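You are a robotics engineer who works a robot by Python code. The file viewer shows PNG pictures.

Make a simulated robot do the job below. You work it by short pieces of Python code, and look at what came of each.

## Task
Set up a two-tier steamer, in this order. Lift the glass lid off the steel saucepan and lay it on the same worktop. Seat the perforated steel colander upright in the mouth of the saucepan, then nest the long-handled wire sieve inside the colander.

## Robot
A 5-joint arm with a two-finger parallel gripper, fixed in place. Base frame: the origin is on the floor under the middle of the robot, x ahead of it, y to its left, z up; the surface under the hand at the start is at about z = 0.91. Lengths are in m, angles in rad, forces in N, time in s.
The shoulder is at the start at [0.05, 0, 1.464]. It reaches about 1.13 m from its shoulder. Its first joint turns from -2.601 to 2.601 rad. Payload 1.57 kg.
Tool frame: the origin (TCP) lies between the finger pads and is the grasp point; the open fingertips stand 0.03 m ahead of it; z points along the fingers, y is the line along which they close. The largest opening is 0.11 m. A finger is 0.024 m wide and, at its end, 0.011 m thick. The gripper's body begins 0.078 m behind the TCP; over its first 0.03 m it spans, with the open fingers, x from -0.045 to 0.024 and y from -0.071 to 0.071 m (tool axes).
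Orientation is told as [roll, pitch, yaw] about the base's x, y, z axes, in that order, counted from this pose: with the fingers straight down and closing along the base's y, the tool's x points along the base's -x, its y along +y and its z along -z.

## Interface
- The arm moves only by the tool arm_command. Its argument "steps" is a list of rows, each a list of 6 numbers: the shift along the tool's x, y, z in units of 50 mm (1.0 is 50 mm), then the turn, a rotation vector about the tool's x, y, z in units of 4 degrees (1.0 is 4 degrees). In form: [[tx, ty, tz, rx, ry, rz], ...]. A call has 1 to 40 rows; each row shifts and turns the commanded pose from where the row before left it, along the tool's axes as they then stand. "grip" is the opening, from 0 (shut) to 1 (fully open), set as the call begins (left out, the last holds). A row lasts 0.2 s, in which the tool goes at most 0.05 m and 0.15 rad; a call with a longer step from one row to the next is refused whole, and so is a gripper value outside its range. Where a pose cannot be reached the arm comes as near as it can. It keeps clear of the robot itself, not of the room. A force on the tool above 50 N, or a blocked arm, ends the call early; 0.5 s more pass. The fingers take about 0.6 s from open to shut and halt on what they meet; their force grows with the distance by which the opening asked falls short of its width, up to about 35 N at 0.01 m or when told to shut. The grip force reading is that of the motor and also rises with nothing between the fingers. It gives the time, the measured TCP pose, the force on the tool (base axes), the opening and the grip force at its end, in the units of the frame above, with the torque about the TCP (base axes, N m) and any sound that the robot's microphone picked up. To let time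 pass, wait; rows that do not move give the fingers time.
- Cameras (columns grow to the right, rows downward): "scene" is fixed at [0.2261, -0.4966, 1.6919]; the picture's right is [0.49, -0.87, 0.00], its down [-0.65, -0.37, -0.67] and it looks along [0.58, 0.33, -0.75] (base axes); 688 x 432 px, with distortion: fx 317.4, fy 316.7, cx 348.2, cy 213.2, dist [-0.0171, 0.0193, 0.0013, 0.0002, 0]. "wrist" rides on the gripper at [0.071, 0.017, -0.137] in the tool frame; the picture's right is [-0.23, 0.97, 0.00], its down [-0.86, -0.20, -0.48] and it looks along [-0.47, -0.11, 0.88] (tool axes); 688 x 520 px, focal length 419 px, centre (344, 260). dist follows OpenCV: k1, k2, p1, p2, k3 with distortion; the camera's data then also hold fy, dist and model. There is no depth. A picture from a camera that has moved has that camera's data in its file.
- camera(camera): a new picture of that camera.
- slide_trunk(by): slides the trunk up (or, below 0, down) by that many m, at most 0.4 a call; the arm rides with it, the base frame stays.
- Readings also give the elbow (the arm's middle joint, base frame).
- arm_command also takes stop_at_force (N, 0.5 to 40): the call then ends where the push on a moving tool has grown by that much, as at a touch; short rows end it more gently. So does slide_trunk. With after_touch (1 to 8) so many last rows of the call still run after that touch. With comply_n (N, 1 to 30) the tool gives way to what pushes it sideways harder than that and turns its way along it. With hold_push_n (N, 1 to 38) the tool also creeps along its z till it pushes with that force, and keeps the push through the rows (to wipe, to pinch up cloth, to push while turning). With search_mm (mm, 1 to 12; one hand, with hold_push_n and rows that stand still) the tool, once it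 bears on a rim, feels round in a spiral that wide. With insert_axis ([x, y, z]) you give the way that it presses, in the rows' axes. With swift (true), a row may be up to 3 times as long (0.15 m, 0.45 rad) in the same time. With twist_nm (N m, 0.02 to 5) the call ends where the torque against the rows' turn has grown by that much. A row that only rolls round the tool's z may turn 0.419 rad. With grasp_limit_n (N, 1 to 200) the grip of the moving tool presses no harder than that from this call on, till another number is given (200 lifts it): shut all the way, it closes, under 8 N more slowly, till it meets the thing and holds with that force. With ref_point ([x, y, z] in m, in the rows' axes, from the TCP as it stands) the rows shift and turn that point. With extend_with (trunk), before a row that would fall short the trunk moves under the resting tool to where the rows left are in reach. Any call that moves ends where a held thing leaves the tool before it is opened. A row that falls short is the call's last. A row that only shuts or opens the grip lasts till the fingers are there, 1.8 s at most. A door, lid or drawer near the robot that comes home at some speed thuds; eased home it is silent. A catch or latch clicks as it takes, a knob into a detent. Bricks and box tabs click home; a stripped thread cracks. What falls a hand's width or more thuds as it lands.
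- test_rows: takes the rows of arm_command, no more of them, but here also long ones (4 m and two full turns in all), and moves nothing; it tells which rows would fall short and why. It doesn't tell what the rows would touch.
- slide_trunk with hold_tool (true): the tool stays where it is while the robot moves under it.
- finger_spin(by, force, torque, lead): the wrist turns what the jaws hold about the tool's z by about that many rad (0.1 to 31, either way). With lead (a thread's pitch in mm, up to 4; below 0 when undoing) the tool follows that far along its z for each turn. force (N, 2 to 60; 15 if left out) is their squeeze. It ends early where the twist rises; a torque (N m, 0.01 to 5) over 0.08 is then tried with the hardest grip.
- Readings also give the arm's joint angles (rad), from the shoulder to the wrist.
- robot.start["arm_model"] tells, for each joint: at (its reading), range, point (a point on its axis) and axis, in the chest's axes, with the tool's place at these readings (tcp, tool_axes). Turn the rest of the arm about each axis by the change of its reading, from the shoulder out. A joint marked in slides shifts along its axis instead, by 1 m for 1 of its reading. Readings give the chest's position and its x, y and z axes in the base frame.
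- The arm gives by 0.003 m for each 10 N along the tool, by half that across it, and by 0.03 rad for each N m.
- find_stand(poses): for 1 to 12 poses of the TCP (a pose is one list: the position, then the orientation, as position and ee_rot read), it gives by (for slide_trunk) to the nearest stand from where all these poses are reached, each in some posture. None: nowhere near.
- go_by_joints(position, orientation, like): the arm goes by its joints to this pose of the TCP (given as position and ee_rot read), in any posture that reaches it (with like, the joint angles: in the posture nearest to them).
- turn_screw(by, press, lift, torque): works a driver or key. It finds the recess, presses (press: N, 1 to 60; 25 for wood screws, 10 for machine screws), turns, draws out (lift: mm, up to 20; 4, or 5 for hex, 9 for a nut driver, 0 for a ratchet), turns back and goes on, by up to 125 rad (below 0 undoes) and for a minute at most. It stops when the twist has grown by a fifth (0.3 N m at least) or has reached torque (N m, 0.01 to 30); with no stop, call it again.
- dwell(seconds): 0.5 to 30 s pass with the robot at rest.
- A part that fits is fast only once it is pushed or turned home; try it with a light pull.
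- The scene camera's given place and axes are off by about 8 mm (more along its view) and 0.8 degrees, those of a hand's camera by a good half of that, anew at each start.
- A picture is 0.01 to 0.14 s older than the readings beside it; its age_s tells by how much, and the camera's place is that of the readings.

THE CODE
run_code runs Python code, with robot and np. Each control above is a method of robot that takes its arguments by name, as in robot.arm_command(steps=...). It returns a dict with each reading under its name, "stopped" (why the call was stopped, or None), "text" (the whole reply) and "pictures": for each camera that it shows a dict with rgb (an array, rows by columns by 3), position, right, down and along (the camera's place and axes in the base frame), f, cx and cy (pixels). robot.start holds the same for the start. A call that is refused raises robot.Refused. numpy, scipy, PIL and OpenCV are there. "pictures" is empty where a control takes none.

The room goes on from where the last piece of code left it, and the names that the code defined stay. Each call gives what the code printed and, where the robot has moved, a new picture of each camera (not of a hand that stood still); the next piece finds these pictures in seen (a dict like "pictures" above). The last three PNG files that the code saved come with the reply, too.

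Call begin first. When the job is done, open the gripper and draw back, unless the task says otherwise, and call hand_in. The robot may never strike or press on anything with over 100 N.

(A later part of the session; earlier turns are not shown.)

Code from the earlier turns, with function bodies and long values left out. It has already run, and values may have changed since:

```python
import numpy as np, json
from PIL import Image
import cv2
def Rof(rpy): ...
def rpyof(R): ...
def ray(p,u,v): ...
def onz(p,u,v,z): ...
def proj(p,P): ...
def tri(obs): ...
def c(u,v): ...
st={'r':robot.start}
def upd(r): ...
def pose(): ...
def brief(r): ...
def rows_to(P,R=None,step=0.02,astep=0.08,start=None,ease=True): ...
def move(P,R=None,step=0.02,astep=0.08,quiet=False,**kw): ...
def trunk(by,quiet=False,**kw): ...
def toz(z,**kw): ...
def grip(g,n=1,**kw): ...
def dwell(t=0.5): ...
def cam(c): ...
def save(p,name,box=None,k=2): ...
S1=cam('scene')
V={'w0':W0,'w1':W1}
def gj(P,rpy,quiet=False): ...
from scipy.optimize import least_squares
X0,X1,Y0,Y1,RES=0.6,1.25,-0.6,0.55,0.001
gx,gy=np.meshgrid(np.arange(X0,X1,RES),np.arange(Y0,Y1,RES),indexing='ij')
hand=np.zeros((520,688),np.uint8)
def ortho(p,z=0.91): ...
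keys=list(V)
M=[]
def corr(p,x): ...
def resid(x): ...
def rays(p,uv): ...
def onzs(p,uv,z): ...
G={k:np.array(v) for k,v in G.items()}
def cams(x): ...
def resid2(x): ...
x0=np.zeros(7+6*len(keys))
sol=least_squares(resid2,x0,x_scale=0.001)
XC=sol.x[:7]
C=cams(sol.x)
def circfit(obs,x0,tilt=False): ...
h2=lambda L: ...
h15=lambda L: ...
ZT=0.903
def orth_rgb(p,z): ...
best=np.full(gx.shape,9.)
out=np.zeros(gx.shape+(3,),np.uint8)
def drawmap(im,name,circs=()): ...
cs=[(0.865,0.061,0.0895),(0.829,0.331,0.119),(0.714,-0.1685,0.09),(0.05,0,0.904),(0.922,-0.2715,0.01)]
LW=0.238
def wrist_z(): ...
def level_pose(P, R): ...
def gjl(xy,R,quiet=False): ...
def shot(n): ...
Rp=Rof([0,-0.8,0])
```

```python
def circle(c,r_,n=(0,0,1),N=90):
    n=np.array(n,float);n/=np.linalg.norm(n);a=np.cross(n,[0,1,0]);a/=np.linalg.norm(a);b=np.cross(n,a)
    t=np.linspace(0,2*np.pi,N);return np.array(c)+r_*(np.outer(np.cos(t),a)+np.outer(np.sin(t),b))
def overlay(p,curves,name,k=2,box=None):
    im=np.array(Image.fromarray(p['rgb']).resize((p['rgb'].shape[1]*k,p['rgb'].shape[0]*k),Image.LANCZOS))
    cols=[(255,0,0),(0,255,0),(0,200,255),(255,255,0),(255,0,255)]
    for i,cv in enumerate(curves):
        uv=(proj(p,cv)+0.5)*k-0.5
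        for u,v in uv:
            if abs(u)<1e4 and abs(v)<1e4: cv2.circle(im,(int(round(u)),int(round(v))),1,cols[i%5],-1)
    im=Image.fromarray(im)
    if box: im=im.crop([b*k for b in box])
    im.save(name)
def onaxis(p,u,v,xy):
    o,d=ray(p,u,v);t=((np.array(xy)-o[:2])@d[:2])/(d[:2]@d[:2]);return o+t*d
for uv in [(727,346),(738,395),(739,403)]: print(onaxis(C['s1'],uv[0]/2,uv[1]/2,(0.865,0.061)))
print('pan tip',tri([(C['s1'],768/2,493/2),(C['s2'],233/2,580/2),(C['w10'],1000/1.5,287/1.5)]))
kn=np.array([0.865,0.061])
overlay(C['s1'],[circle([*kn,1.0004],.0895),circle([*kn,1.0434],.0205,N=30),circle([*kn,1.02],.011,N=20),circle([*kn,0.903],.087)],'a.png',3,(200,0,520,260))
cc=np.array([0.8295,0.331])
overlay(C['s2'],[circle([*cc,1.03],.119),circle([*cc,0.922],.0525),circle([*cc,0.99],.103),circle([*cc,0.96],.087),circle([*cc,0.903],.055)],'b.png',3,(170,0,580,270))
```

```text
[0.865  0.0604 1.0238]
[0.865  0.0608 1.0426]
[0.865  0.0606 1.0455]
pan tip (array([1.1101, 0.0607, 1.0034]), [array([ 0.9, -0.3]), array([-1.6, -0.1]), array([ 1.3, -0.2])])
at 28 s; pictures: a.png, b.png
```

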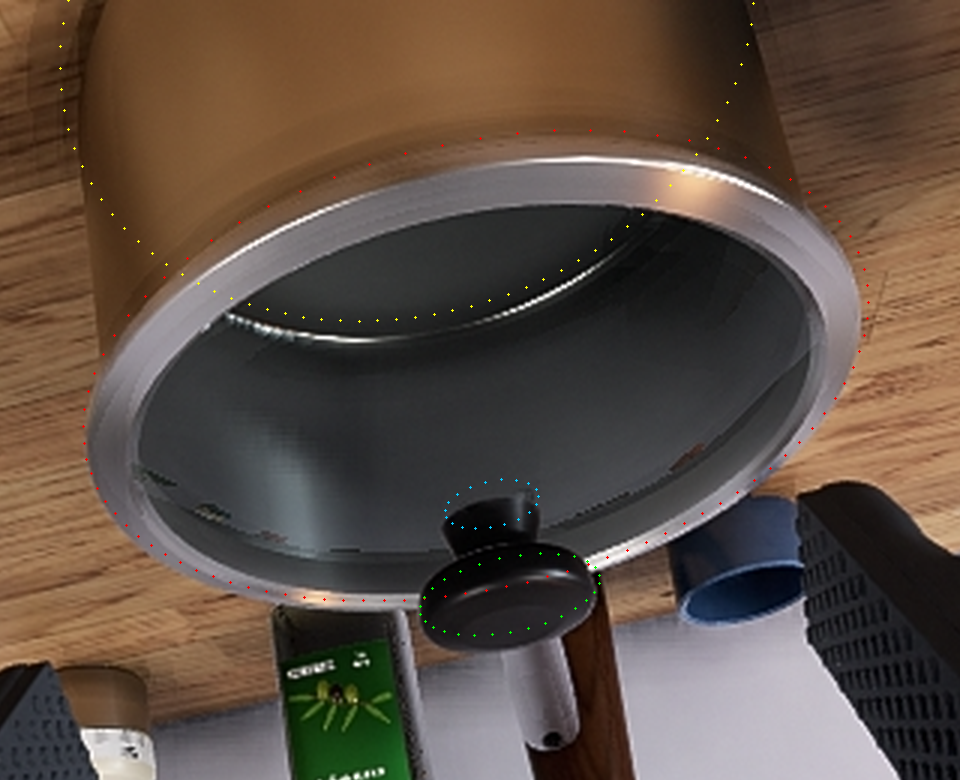

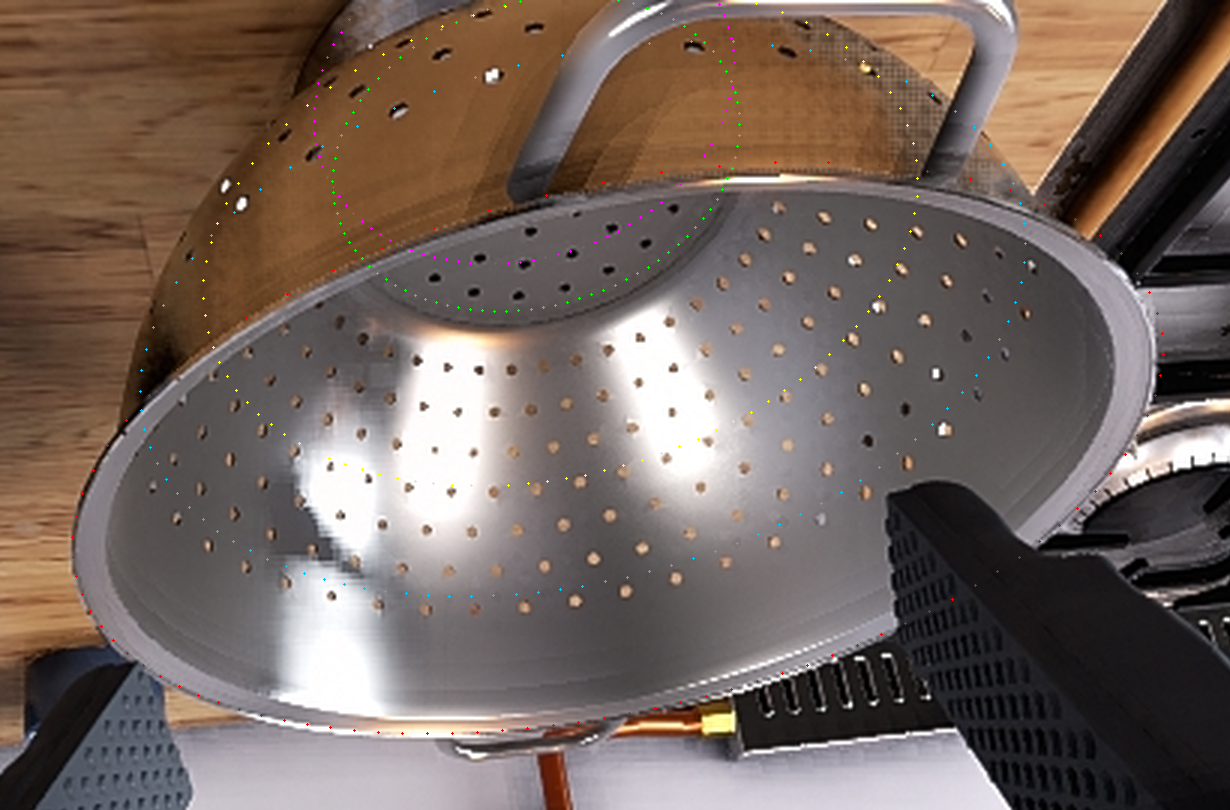

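```python
toz(1.22)
RL=Rof([0,-0.2,0])
gjl([0.862,0.061],RL)
grip(0.65)
toz(1.09)
shot('l1');save(C['l1'],'a.png')
p,R=pose()
overlay(C['l1'],[circle([*kn,1.003],.088),circle([*kn,1.0434],.0205,N=30)],'a.png',2)
```

```text
t 29.7 pos [0.7202, 0.2791, 1.2193] rot [-0.001, -0.799, 0.3] F [0.5, -0.8, -0.1] T [0.0, 0.05, 0.02] open 0.11 gf 0.1 q [-0.426, 0.0, 0.0, 0.037, -0.129, -0.78, 0.18] stopped None
t 31.7 pos [0.8621, 0.0617, 1.1528] rot [0.003, -0.197, 0.0] F [0.0, -0.6, -0.4] T [0.01, 0.01, 0.0] open 0.11 gf 0.0 q [-0.079, 0.0, 0.0, 0.248, -0.012, -1.377, 0.079] stopped None
t 32.4 pos [0.8623, 0.0617, 1.1527] rot [0.003, -0.195, 0.0] F [-0.5, 0.1, 0.7] T [0.0, 0.0, -0.01] open 0.0719 gf 0.1 q [-0.079, 0.0, 0.0, 0.248, -0.014, -1.377, 0.079] stopped None
   >> mean force: [0.15, 0.15, -0.15]
   >> joints allow a turn about the tool's z of: [2.793, -2.967]
t 33.7 pos [0.8613, 0.0613, 1.0896] rot [-0.001, -0.2, 0.001] F [0.3, 0.0, 0.4] T [0.01, -0.01, -0.02] open 0.0719 gf 0.0 q [-0.08, 0.0, 0.0, 0.248, -0.017, -1.37, 0.08] stopped None
at 34 s; pictures: scene, wrist, a.png
```

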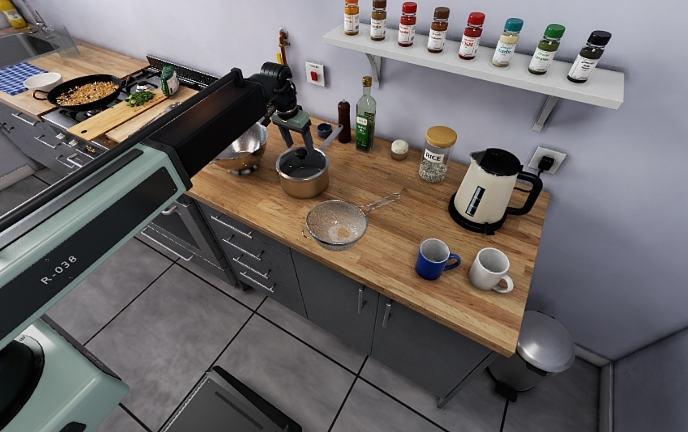

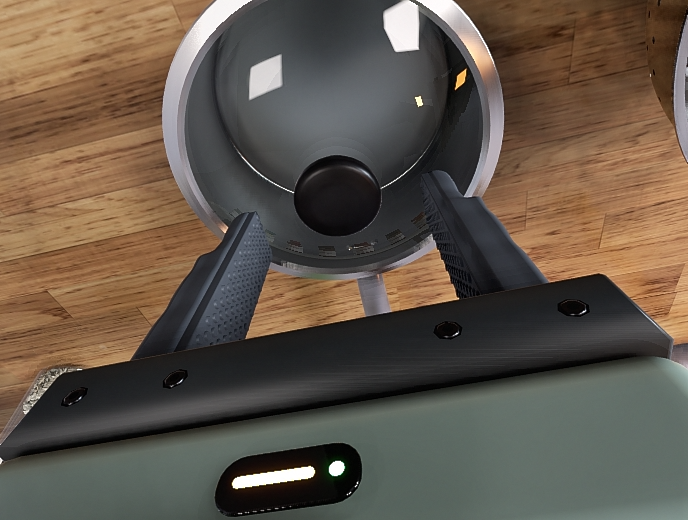

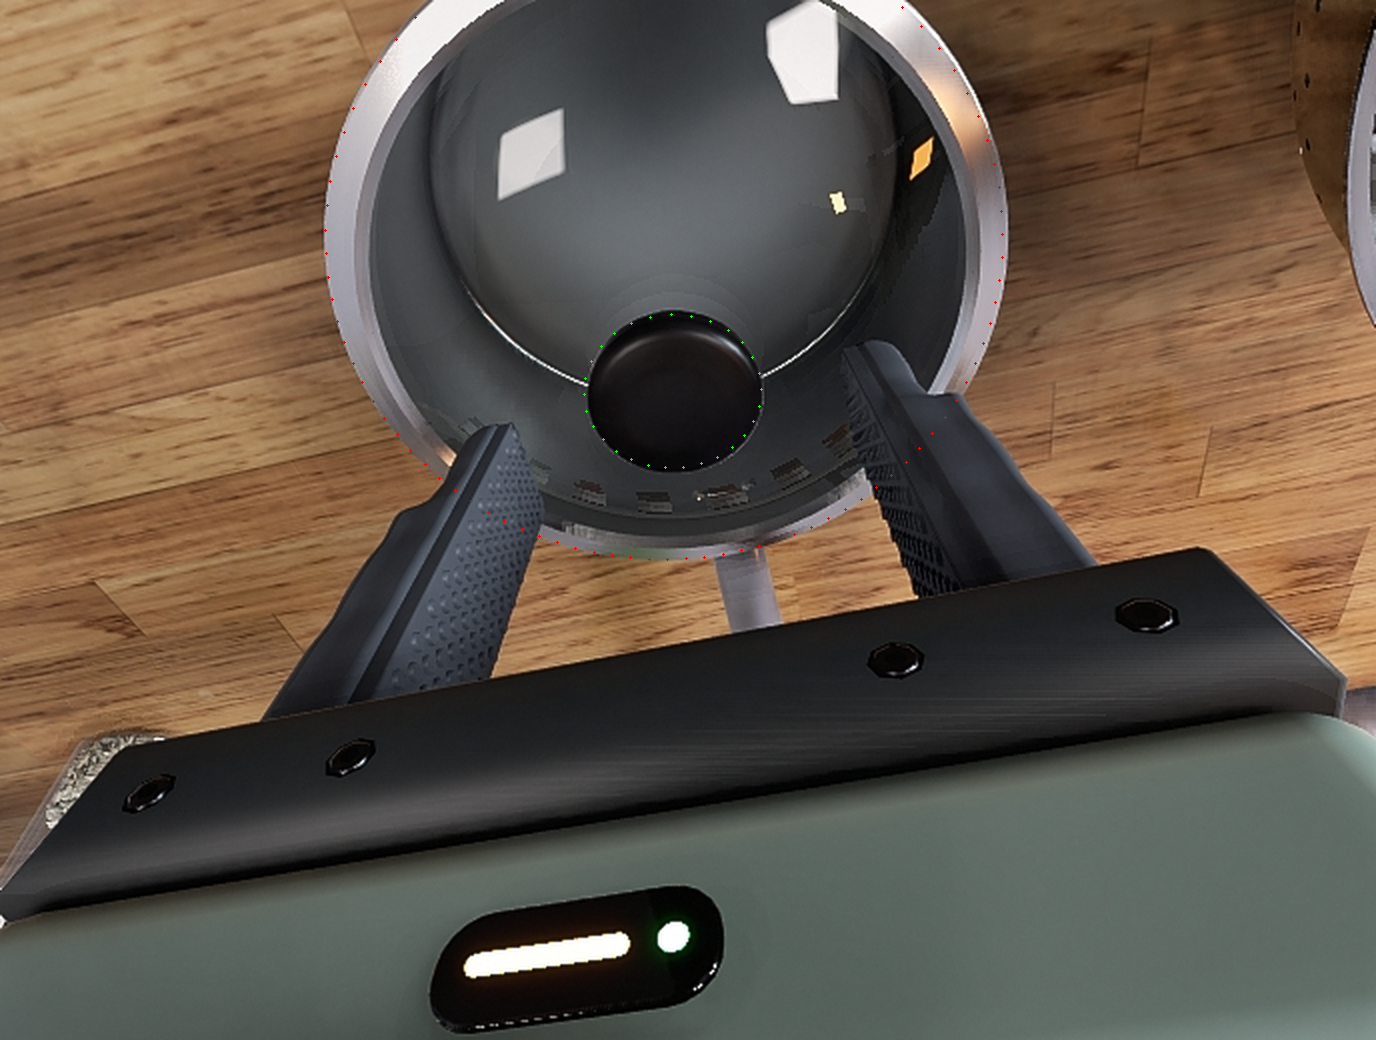

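```python
toz(1.058,stop_at_force=4)
grip(0.0,n=1,grasp_limit_n=25)
dwell(0.5)
```

```text
t 36.4 pos [0.8616, 0.0615, 1.0588] rot [-0.001, -0.2, 0.001] F [0.8, 0.0, 0.1] T [0.01, 0.02, 0.0] open 0.0719 gf 0.0 q [-0.08, 0.0, 0.0, 0.246, -0.017, -1.372, 0.079] stopped None
t 38.4 pos [0.8596, 0.0599, 1.0604] rot [0.0, -0.203, 0.004] F [1.7, -0.4, 28.7] T [0.02, 0.16, -0.02] open 0.0412 gf 22.5 q [-0.079, 0.0, 0.0, 0.246, -0.016, -1.37, 0.077] stopped None
   >> mean force: [0.58, -0.39, 12.18]
   >> joints allow a turn about the tool's z of: [2.793, -2.967]
t 38.9 pos [0.8596, 0.0599, 1.0604] rot [0.0, -0.203, 0.004] F [1.1, -0.1, 30.4] T [-0.01, 0.13, -0.01] open 0.0407 gf 22.5 q [-0.079, 0.0, 0.0, 0.246, -0.016, -1.37, 0.077] stopped None
   >> mean force: [1.31, -0.53, 29.58]
at 39 s; pictures: scene, wrist
```

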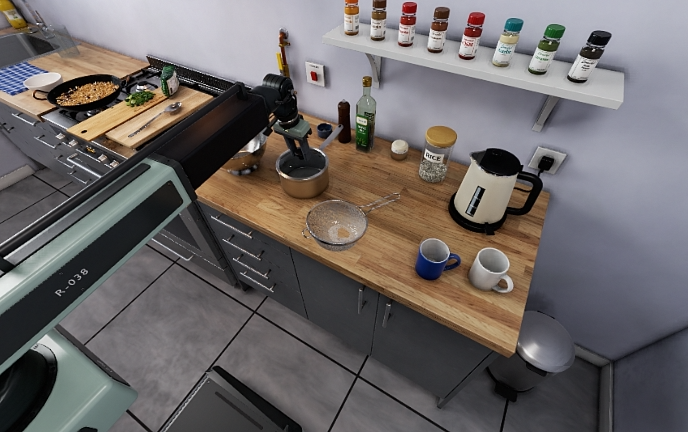

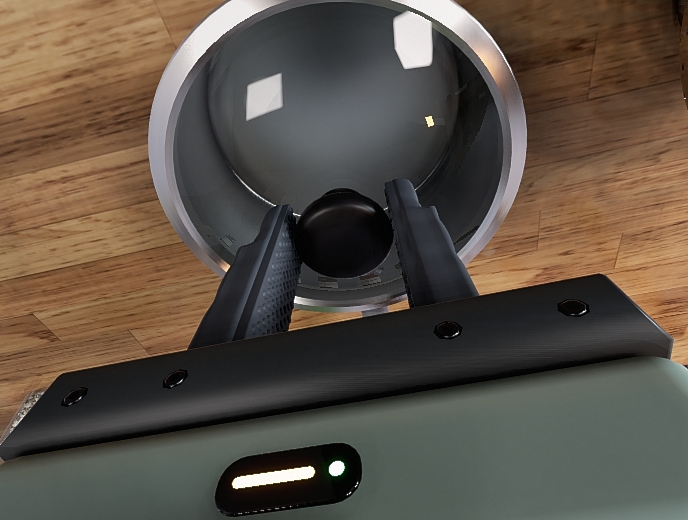

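```python
trunk(0.012,stop_at_force=40)
dwell(0.5)
```

```text
t 40.2 pos [0.862, 0.0613, 1.0711] rot [0.0, -0.202, 0.004] F [0.1, -0.5, -2.1] T [0.0, 0.02, -0.01] open 0.0404 gf 21.2 q [-0.079, 0.0, 0.0, 0.246, -0.016, -1.368, 0.079] stopped None
t 40.7 pos [0.8621, 0.0612, 1.0709] rot [0.0, -0.202, 0.004] F [0.7, 0.2, -3.3] T [0.0, 0.03, -0.01] open 0.0407 gf 21.2 q [-0.079, 0.0, 0.0, 0.246, -0.016, -1.368, 0.079] stopped None
   >> mean force: [0.42, -0.26, -2.94]
at 41 s; pictures: scene, wrist
```

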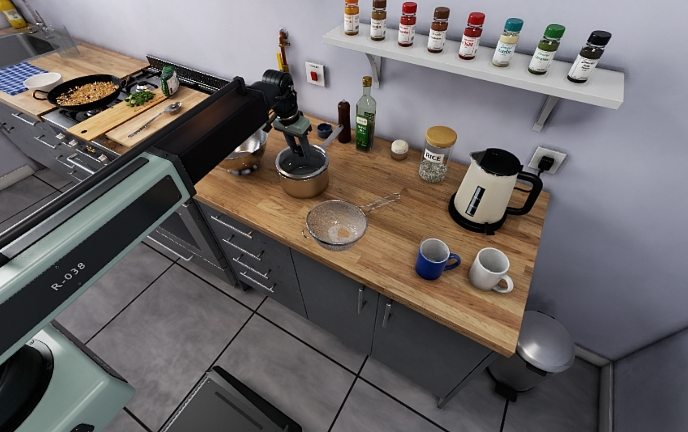

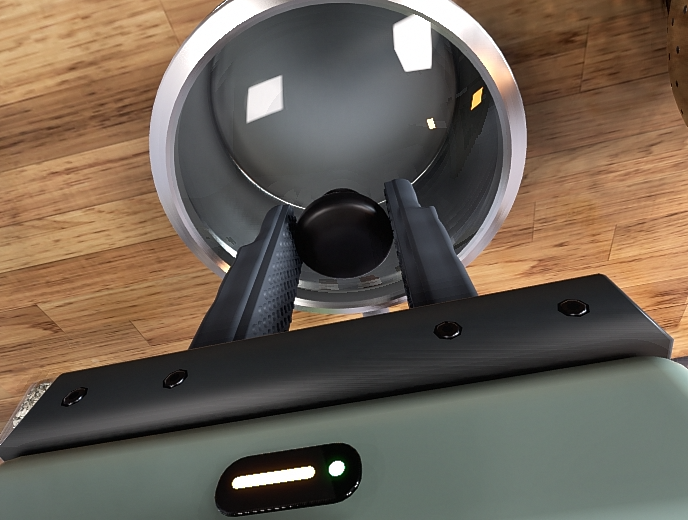

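```python
def lmove(xy,R,step=0.015,astep=0.05,**kw):
    # level move by rows, at the trunk's present height
    return move(level_pose(xy,R),R,step=step,astep=astep,**kw)
toz(1.125)
print(robot.test_rows(steps=rows_to(level_pose([0.972,-0.14],RL),RL,0.015))['text'])
lmove([0.972,-0.14],RL)
```

```text
t 42.0 pos [0.8633, 0.0605, 1.1242] rot [0.0, -0.202, 0.004] F [1.1, 0.7, -3.0] T [0.02, 0.05, -0.01] open 0.0407 gf 20.9 q [-0.08, 0.0, 0.0, 0.246, -0.016, -1.368, 0.079] stopped None
every row is in reach
t 45.9 pos [0.9706, -0.1395, 1.1248] rot [0.002, -0.202, -0.005] F [0.8, -0.2, -2.2] T [-0.01, 0.03, 0.02] open 0.0407 gf 21.4 q [0.159, 0.0, 0.0, 0.363, 0.033, -1.372, -0.157] stopped None
   >> joints allow a turn about the tool's z of: [3.142, -2.793]
at 46 s; pictures: scene, wrist
```

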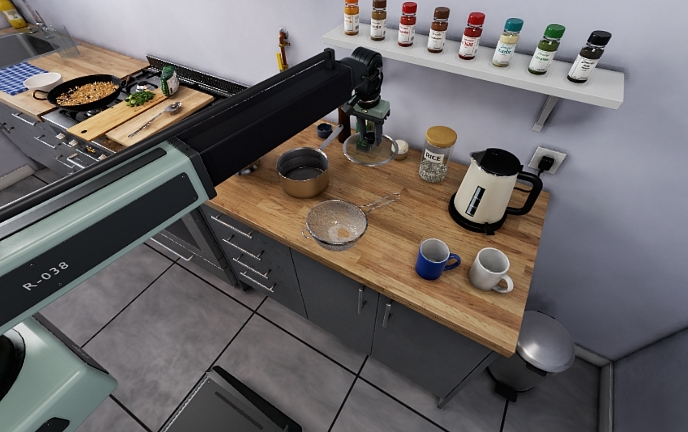

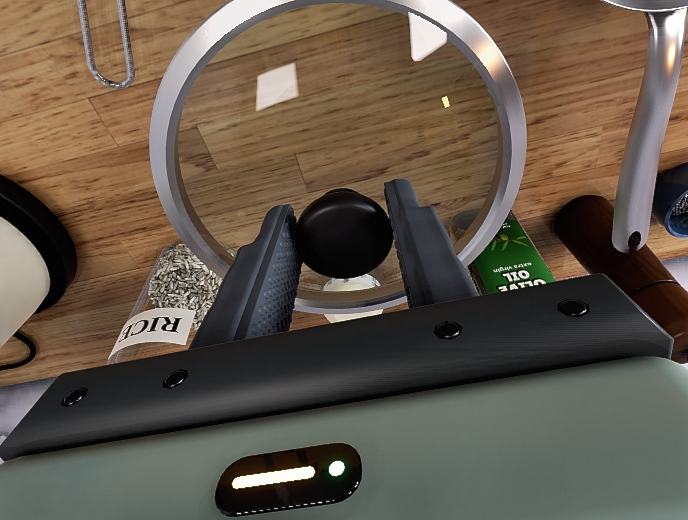

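```python
toz(1.0)
dwell(0.5)
trunk(-0.05,stop_at_force=2.5)
dwell(0.5)
```

```text
t 47.9 pos [0.9701, -0.139, 0.9994] rot [-0.001, -0.198, -0.005] F [0.2, 0.4, -3.2] T [-0.01, 0.02, 0.01] open 0.0407 gf 20.9 q [0.159, 0.0, 0.0, 0.365, 0.031, -1.375, -0.157] stopped None
t 48.4 pos [0.9701, -0.1391, 0.9995] rot [-0.001, -0.2, -0.005] F [0.1, -0.2, -3.3] T [0.01, 0.01, 0.01] open 0.0407 gf 20.5 q [0.159, 0.0, 0.0, 0.365, 0.031, -1.375, -0.157] stopped None
   >> mean force: [-0.11, -0.01, -3.14]
t 50.9 pos [0.9697, -0.1403, 0.9769] rot [-0.001, -0.2, -0.005] F [-0.7, -0.1, -3.1] T [-0.01, -0.02, -0.02] open 0.0407 gf 20.8 q [0.159, 0.0, 0.0, 0.365, 0.031, -1.375, -0.157] stopped the force on the tool changed by as much as was asked; the commanded pose is now the measured one
   >> stopped: the force on the tool changed by as much as was asked; the commanded pose is now the measured one
t 51.4 pos [0.9699, -0.1403, 0.9762] rot [-0.001, -0.2, -0.005] F [-0.6, -0.3, -3.2] T [-0.01, 0.05, 0.04] open 0.0407 gf 20.7 q [0.159, 0.0, 0.0, 0.365, 0.031, -1.375, -0.157] stopped None
   >> mean force: [-0.07, -0.01, -2.89]
at 51 s; pictures: scene, wrist
```

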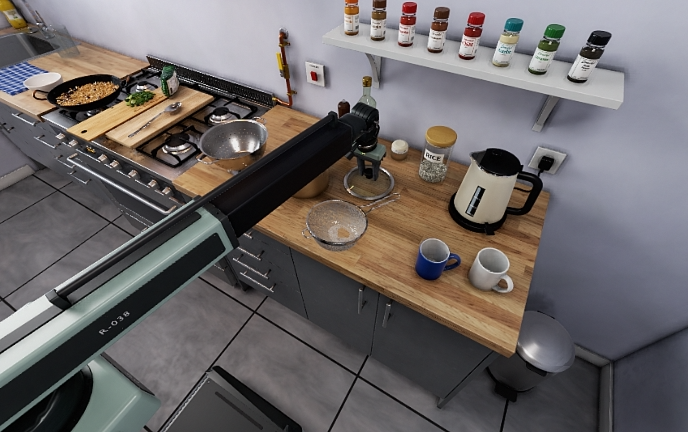

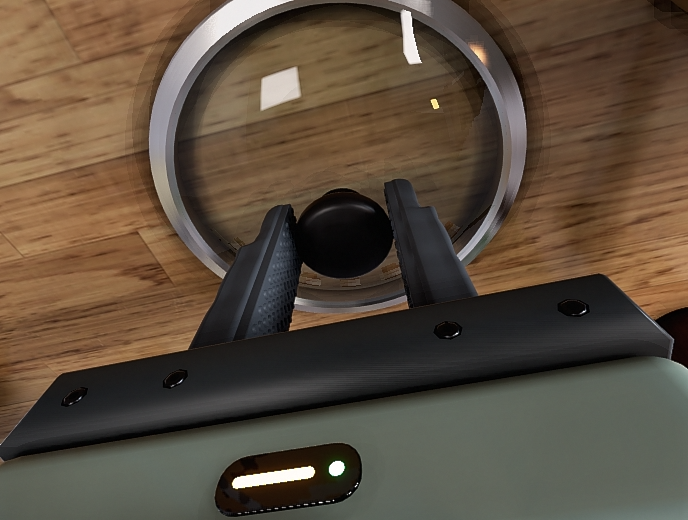

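```python
import re
def meanF(t=0.6):
    r=upd(robot.dwell(seconds=t))
    return np.array(r.get('mean force',r['contact_force']))
for i in range(6):
    trunk(-0.001,quiet=True)
    F=meanF();print(pose()[0],F,st['r']['ft_torque'])
    if F[2]>-0.7: break
```

```text
[ 0.9701 -0.1403  0.9763] [ 0.26 -0.32 -2.91] [-0.03, 0.02, 0.01]
[ 0.9705 -0.1407  0.9752] [-0.27  0.04  0.83] [0.36, -0.04, 0.13]
at 54 s; pictures: scene, wrist
```

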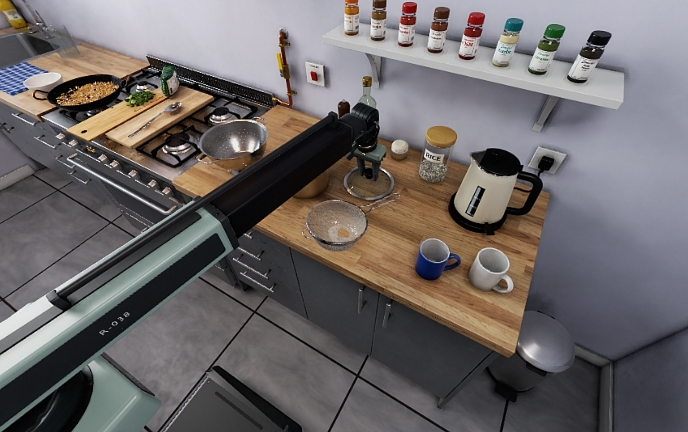

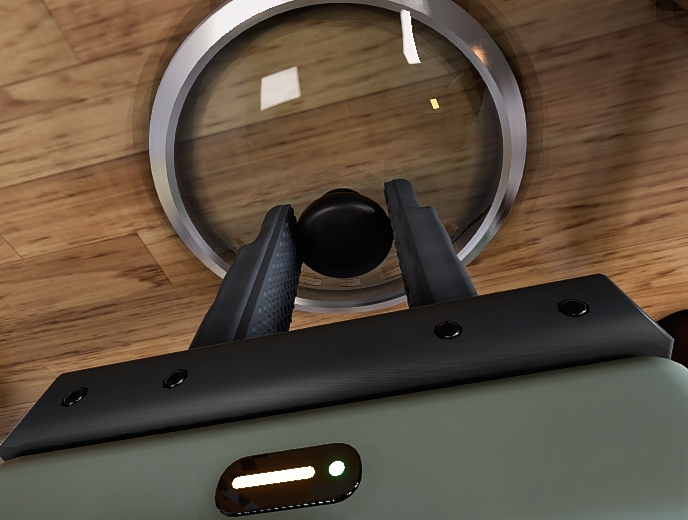

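```python
grip(0.65,n=2)
toz(1.2)
shot('l2')
gjl([0.86,0.05],Rof([0,0,0]))
grip(1.0)
shot('p1')
save(C['l2'],'a.png',k=1.5)
overlay(C['p1'],[circle([*kn,1.0],.088)],'b.png',2)
```

```text
t 55.0 pos [0.9708, -0.1393, 0.975] rot [-0.001, -0.198, -0.005] F [-0.6, -0.3, 0.8] T [0.0, 0.03, 0.01] open 0.0714 gf 0.1 q [0.159, 0.0, 0.0, 0.365, 0.031, -1.375, -0.157] stopped None
   >> mean force: [0.13, -0.2, -0.96]
   >> joints allow a turn about the tool's z of: [3.142, -2.793]
t 58.2 pos [0.9704, -0.1401, 1.1992] rot [-0.001, -0.198, -0.005] F [-0.4, -0.1, -0.6] T [-0.02, 0.0, 0.0] open 0.0714 gf 0.1 q [0.159, 0.0, 0.0, 0.365, 0.031, -1.375, -0.157] stopped None
t 59.4 pos [0.8606, 0.0489, 1.1957] rot [-0.004, -0.004, -0.001] F [1.0, 0.3, 0.1] T [-0.01, 0.04, 0.01] open 0.0714 gf 0.0 q [-0.065, 0.0, 0.0, 0.291, -0.005, -1.569, 0.066] stopped None
t 60.1 pos [0.8604, 0.0489, 1.1958] rot [0.001, 0.003, -0.001] F [0.4, 0.1, 0.1] T [0.03, -0.01, -0.01] open 0.1098 gf 0.1 q [-0.061, 0.0, 0.0, 0.291, 0.003, -1.574, 0.063] stopped None
   >> mean force: [-0.01, -0.05, -0.27]
   >> joints allow a turn about the tool's z of: [2.793, -2.967]
at 60 s; pictures: scene, wrist, a.png, b.png
```

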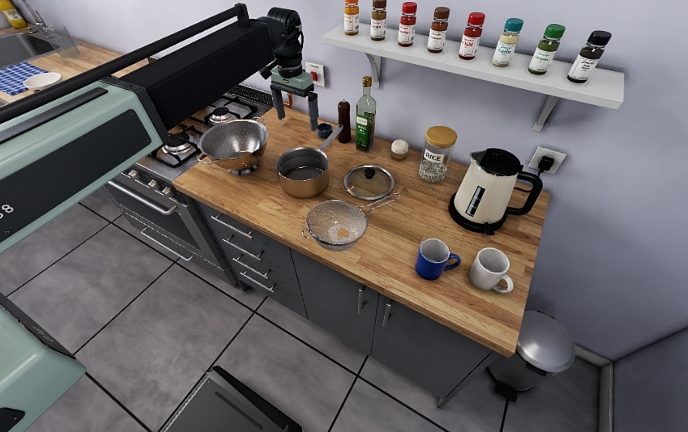

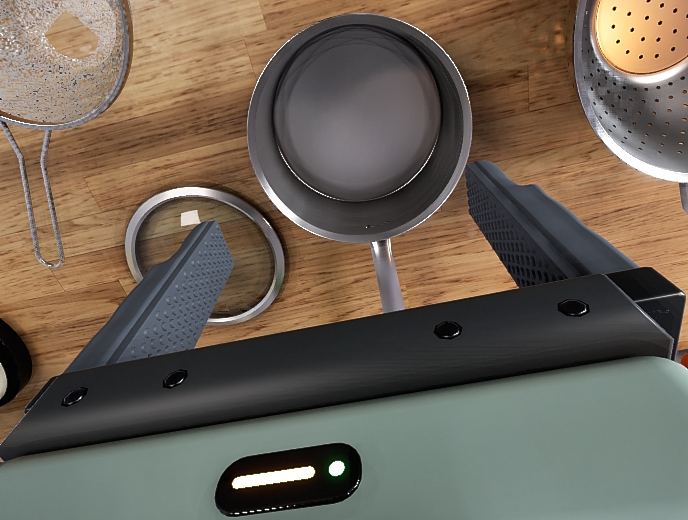

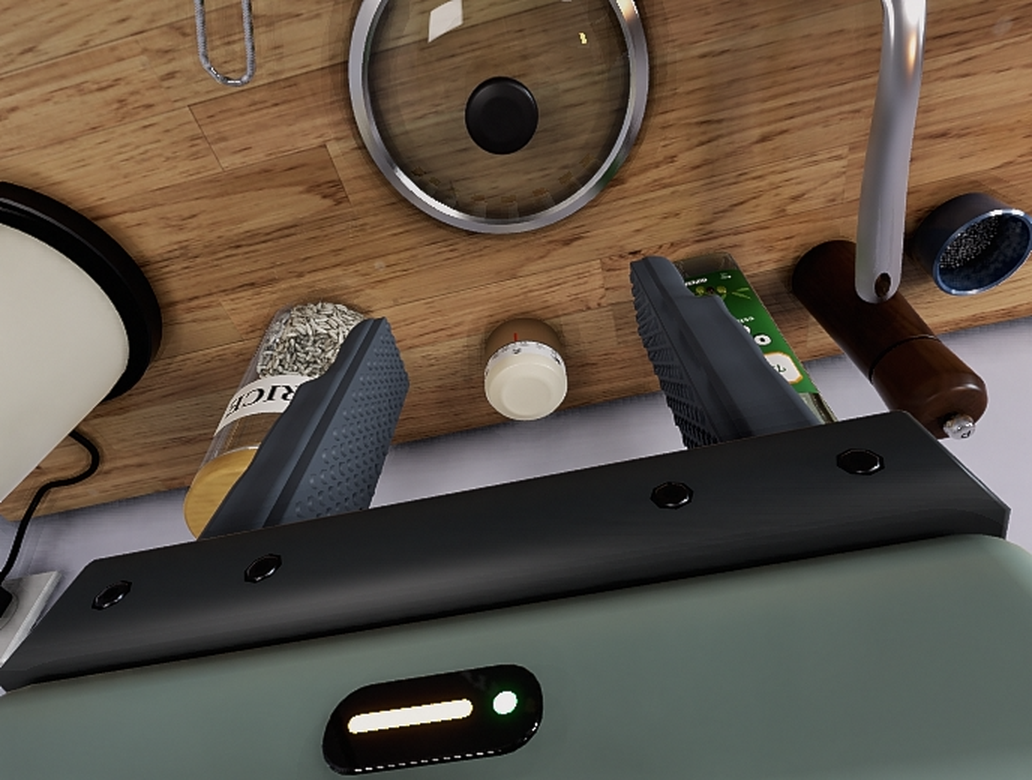

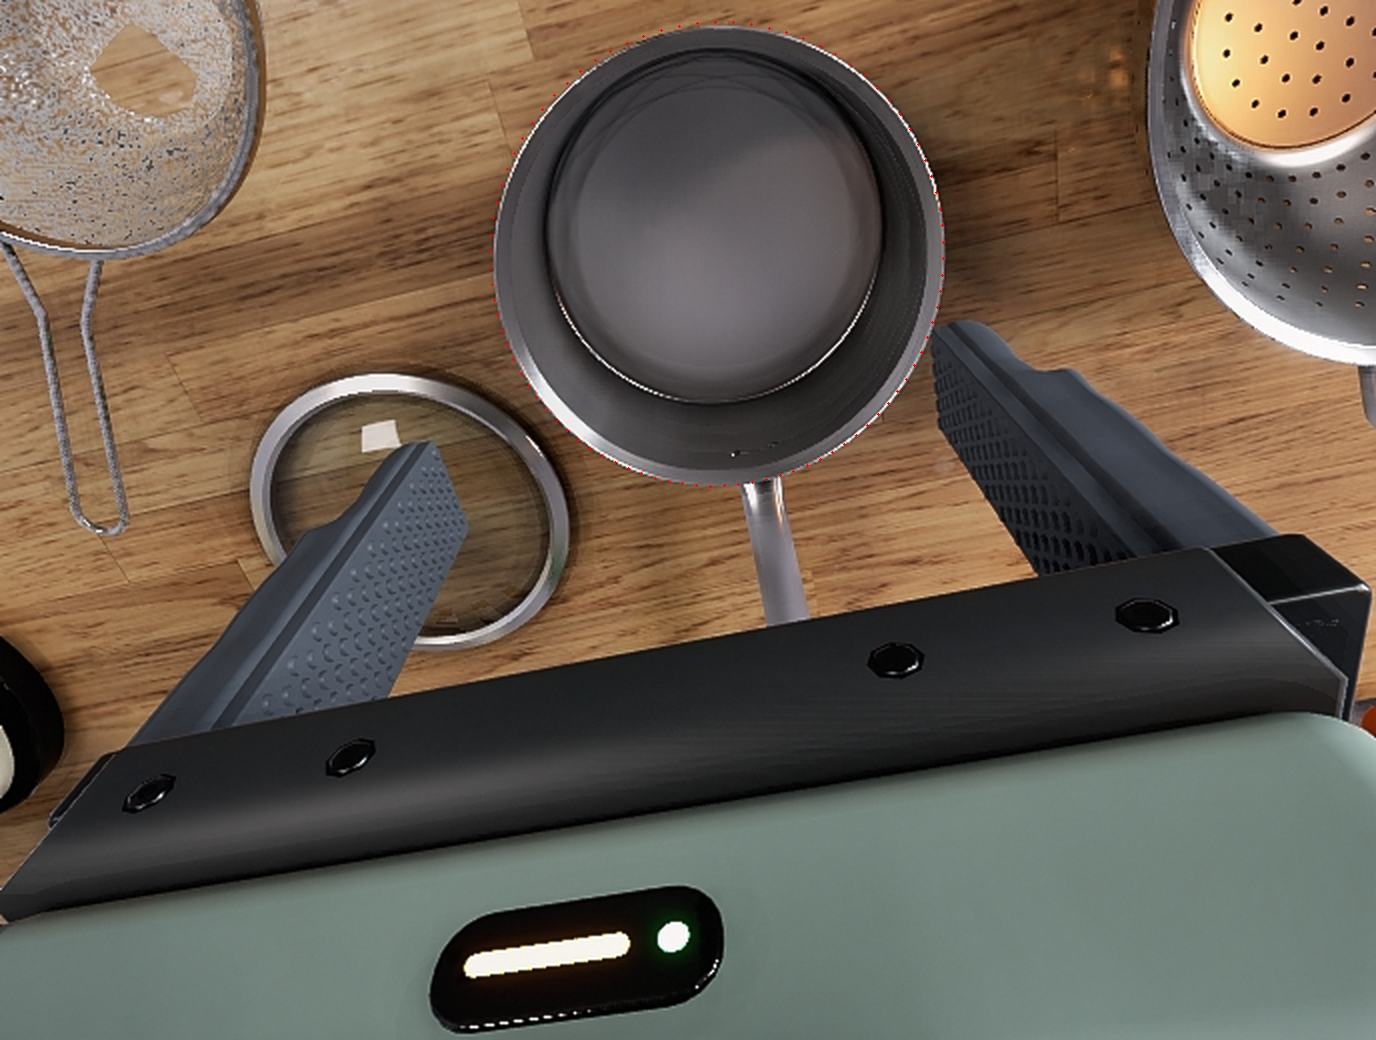

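```python
def hyper(p,u,v,xy,zs):
    o,d=ray(p,u,v);P=o+np.outer((zs-o[2])/d[2],d);return np.linalg.norm(P[:,:2]-xy,axis=1)
zs=np.arange(0.925,1.031,0.01)
f3=lambda L:[(170+u/3-.33,v/3-.33) for u,v in L]
sil=[(C['s2'],u,v) for u,v in f3([(121,415),(128,370),(150,305),(190,232),(235,170),(290,100),(1030,195),(990,135),(930,80),(860,35)])]
sil+=[(C['s1'],u/2,v/2) for u,v in [(1204,210),(1200,150),(1207,90),(1220,40),(1232,2)]]
H=np.array([hyper(p,u,v,cc,zs) for p,u,v in sil]);print(np.c_[zs,H.min(0)])
top=[(C['s2'],f3([(428,609),(475,607),(525,607),(575,601),(626,591),(676,578),(209,546),(177,518),(247,567),(286,582),(331,595)])),(C['w3'],h2([(513,213),(516,253),(730,456),(765,457),(800,454),(1012,172),(995,90)]))]
print(circfit(top,[*cc,1.0,0.1]))
print('inner rim',circfit([(C['s2'],f3([(107,535),(1113,350),(480,715),(750,195)])),(C['w3'],h2([(475,205),(770,504),(1065,170)]))],[*cc,1.03,0.11]))
print('outer rim',circfit([(C['s2'],f3([(72,545),(1156,360),(450,736),(780,177)])),(C['w3'],h2([(457,210),(770,521),(1085,170),(516,2),(1035,2),(540,420)])),(C['w4'],h2([(461,440),(740,194),(590,657),(960,575),(900,243)]))],[*cc,1.03,0.11]))
```

```text
[[0.925  0.0685]
 [0.935  0.0737]
 [0.945  0.0798]
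 [0.955  0.0863]
 [0.965  0.0919]
 [0.975  0.098 ]
 [0.985  0.1025]
 [0.995  0.1053]
 [1.005  0.107 ]
 [1.015  0.1106]
 [1.025  0.1161]]
(array([0.8283, 0.3306, 0.9946, 0.1044]), np.float64(0.0005348962627476452))
inner rim (array([0.8299, 0.3308, 1.0273, 0.1116]), np.float64(0.0010581776399389733))
outer rim (array([0.8286, 0.3308, 1.0318, 0.1182]), np.float64(0.0008107207148628901))
at 60 s; pictures: none, as the robot has not moved
```

```python
cc=np.array([0.829,0.331])
RC=Rof([0.32,0,0])
gjl([0.829,0.2196],RC)
grip(0.55)
toz(1.085)
shot('c1')
overlay(C['c1'],[circle([*cc,1.0318],.1182)],'a.png',2)
```

```text
t 61.2 pos [0.8277, 0.2194, 1.2063] rot [0.315, -0.001, -0.005] F [-0.3, -0.1, 0.4] T [0.0, -0.01, -0.02] open 0.1098 gf 0.1 q [-0.185, 0.0, 0.0, 0.272, 0.307, -1.511, 0.18] stopped None
t 64.2 pos [0.8294, 0.2201, 1.2067] rot [0.322, 0.002, -0.004] F [-0.3, -0.8, 0.2] T [-0.02, 0.03, 0.02] open 0.0603 gf 0.1 q [-0.183, 0.0, 0.0, 0.272, 0.316, -1.515, 0.178] stopped None
   >> mean force: [-0.08, 0.06, 0.05]
   >> joints allow a turn about the tool's z of: [2.793, -3.142]
t 66.2 pos [0.8283, 0.2193, 1.0851] rot [0.322, 0.0, -0.004] F [0.6, 0.0, 0.8] T [-0.01, -0.02, -0.03] open 0.0603 gf 0.1 q [-0.183, 0.0, 0.0, 0.272, 0.318, -1.515, 0.178] stopped None
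at 66 s; pictures: scene, wrist, a.png
```

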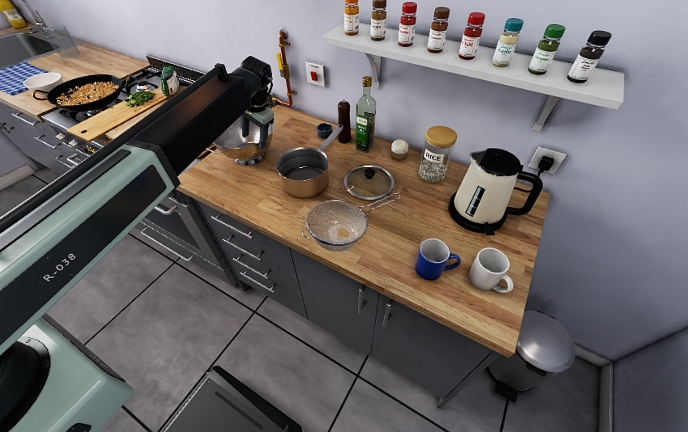

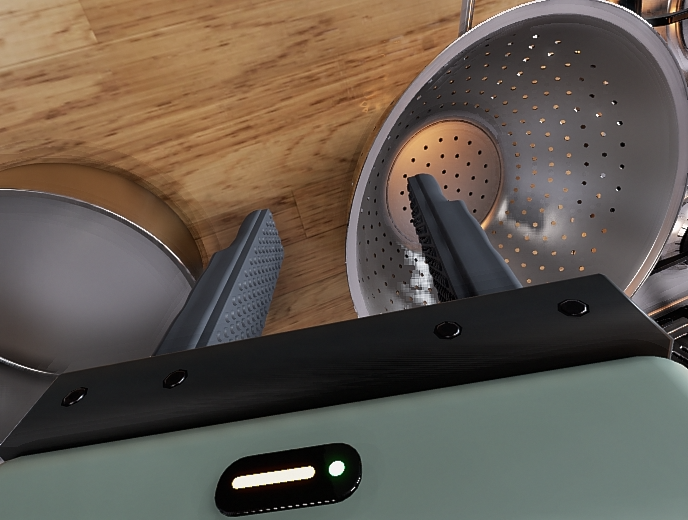

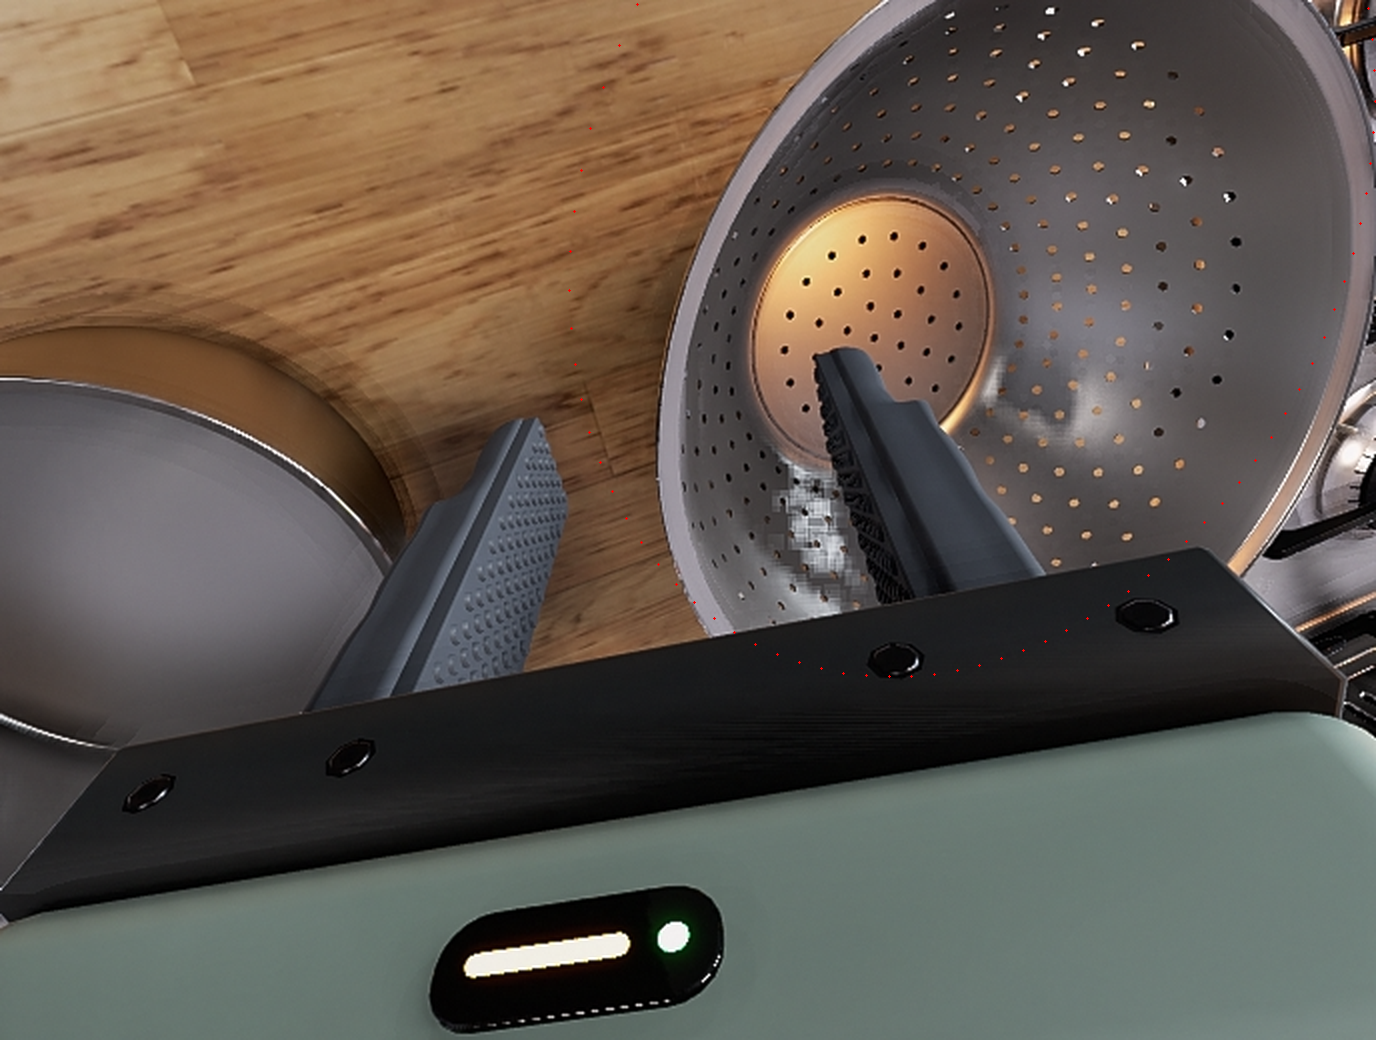

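```python
Sa=seen['scene']
print(V['c1']['age_s'],seen['wrist']['age_s'],seen['scene']['age_s'])
dwell(2.0)
shot('c2');Sb=cam('scene')
overlay(C['c2'],[circle([*cc,1.0318],.1182),circle([*kn,1.0],.088)],'a.png',2)
box=(170,60,350,220)
ims=[Image.fromarray(x['rgb']).crop(box).resize((540,480),Image.LANCZOS) for x in (S1,Sa,Sb)]
o=Image.new('RGB',(1620,480))
for i,x in enumerate(ims): o.paste(x,(540*i,0))
o.save('b.png')
```

```text
0.086 0.086 0.082
t 68.4 pos [0.8284, 0.2194, 1.085] rot [0.322, 0.002, -0.004] F [0.4, -0.5, -0.7] T [0.0, -0.04, 0.01] open 0.0603 gf 0.1 q [-0.183, 0.0, 0.0, 0.272, 0.316, -1.515, 0.178] stopped None
   >> mean force: [-0.12, 0.0, -0.06]
at 68 s; pictures: scene, wrist, a.png, b.png
```

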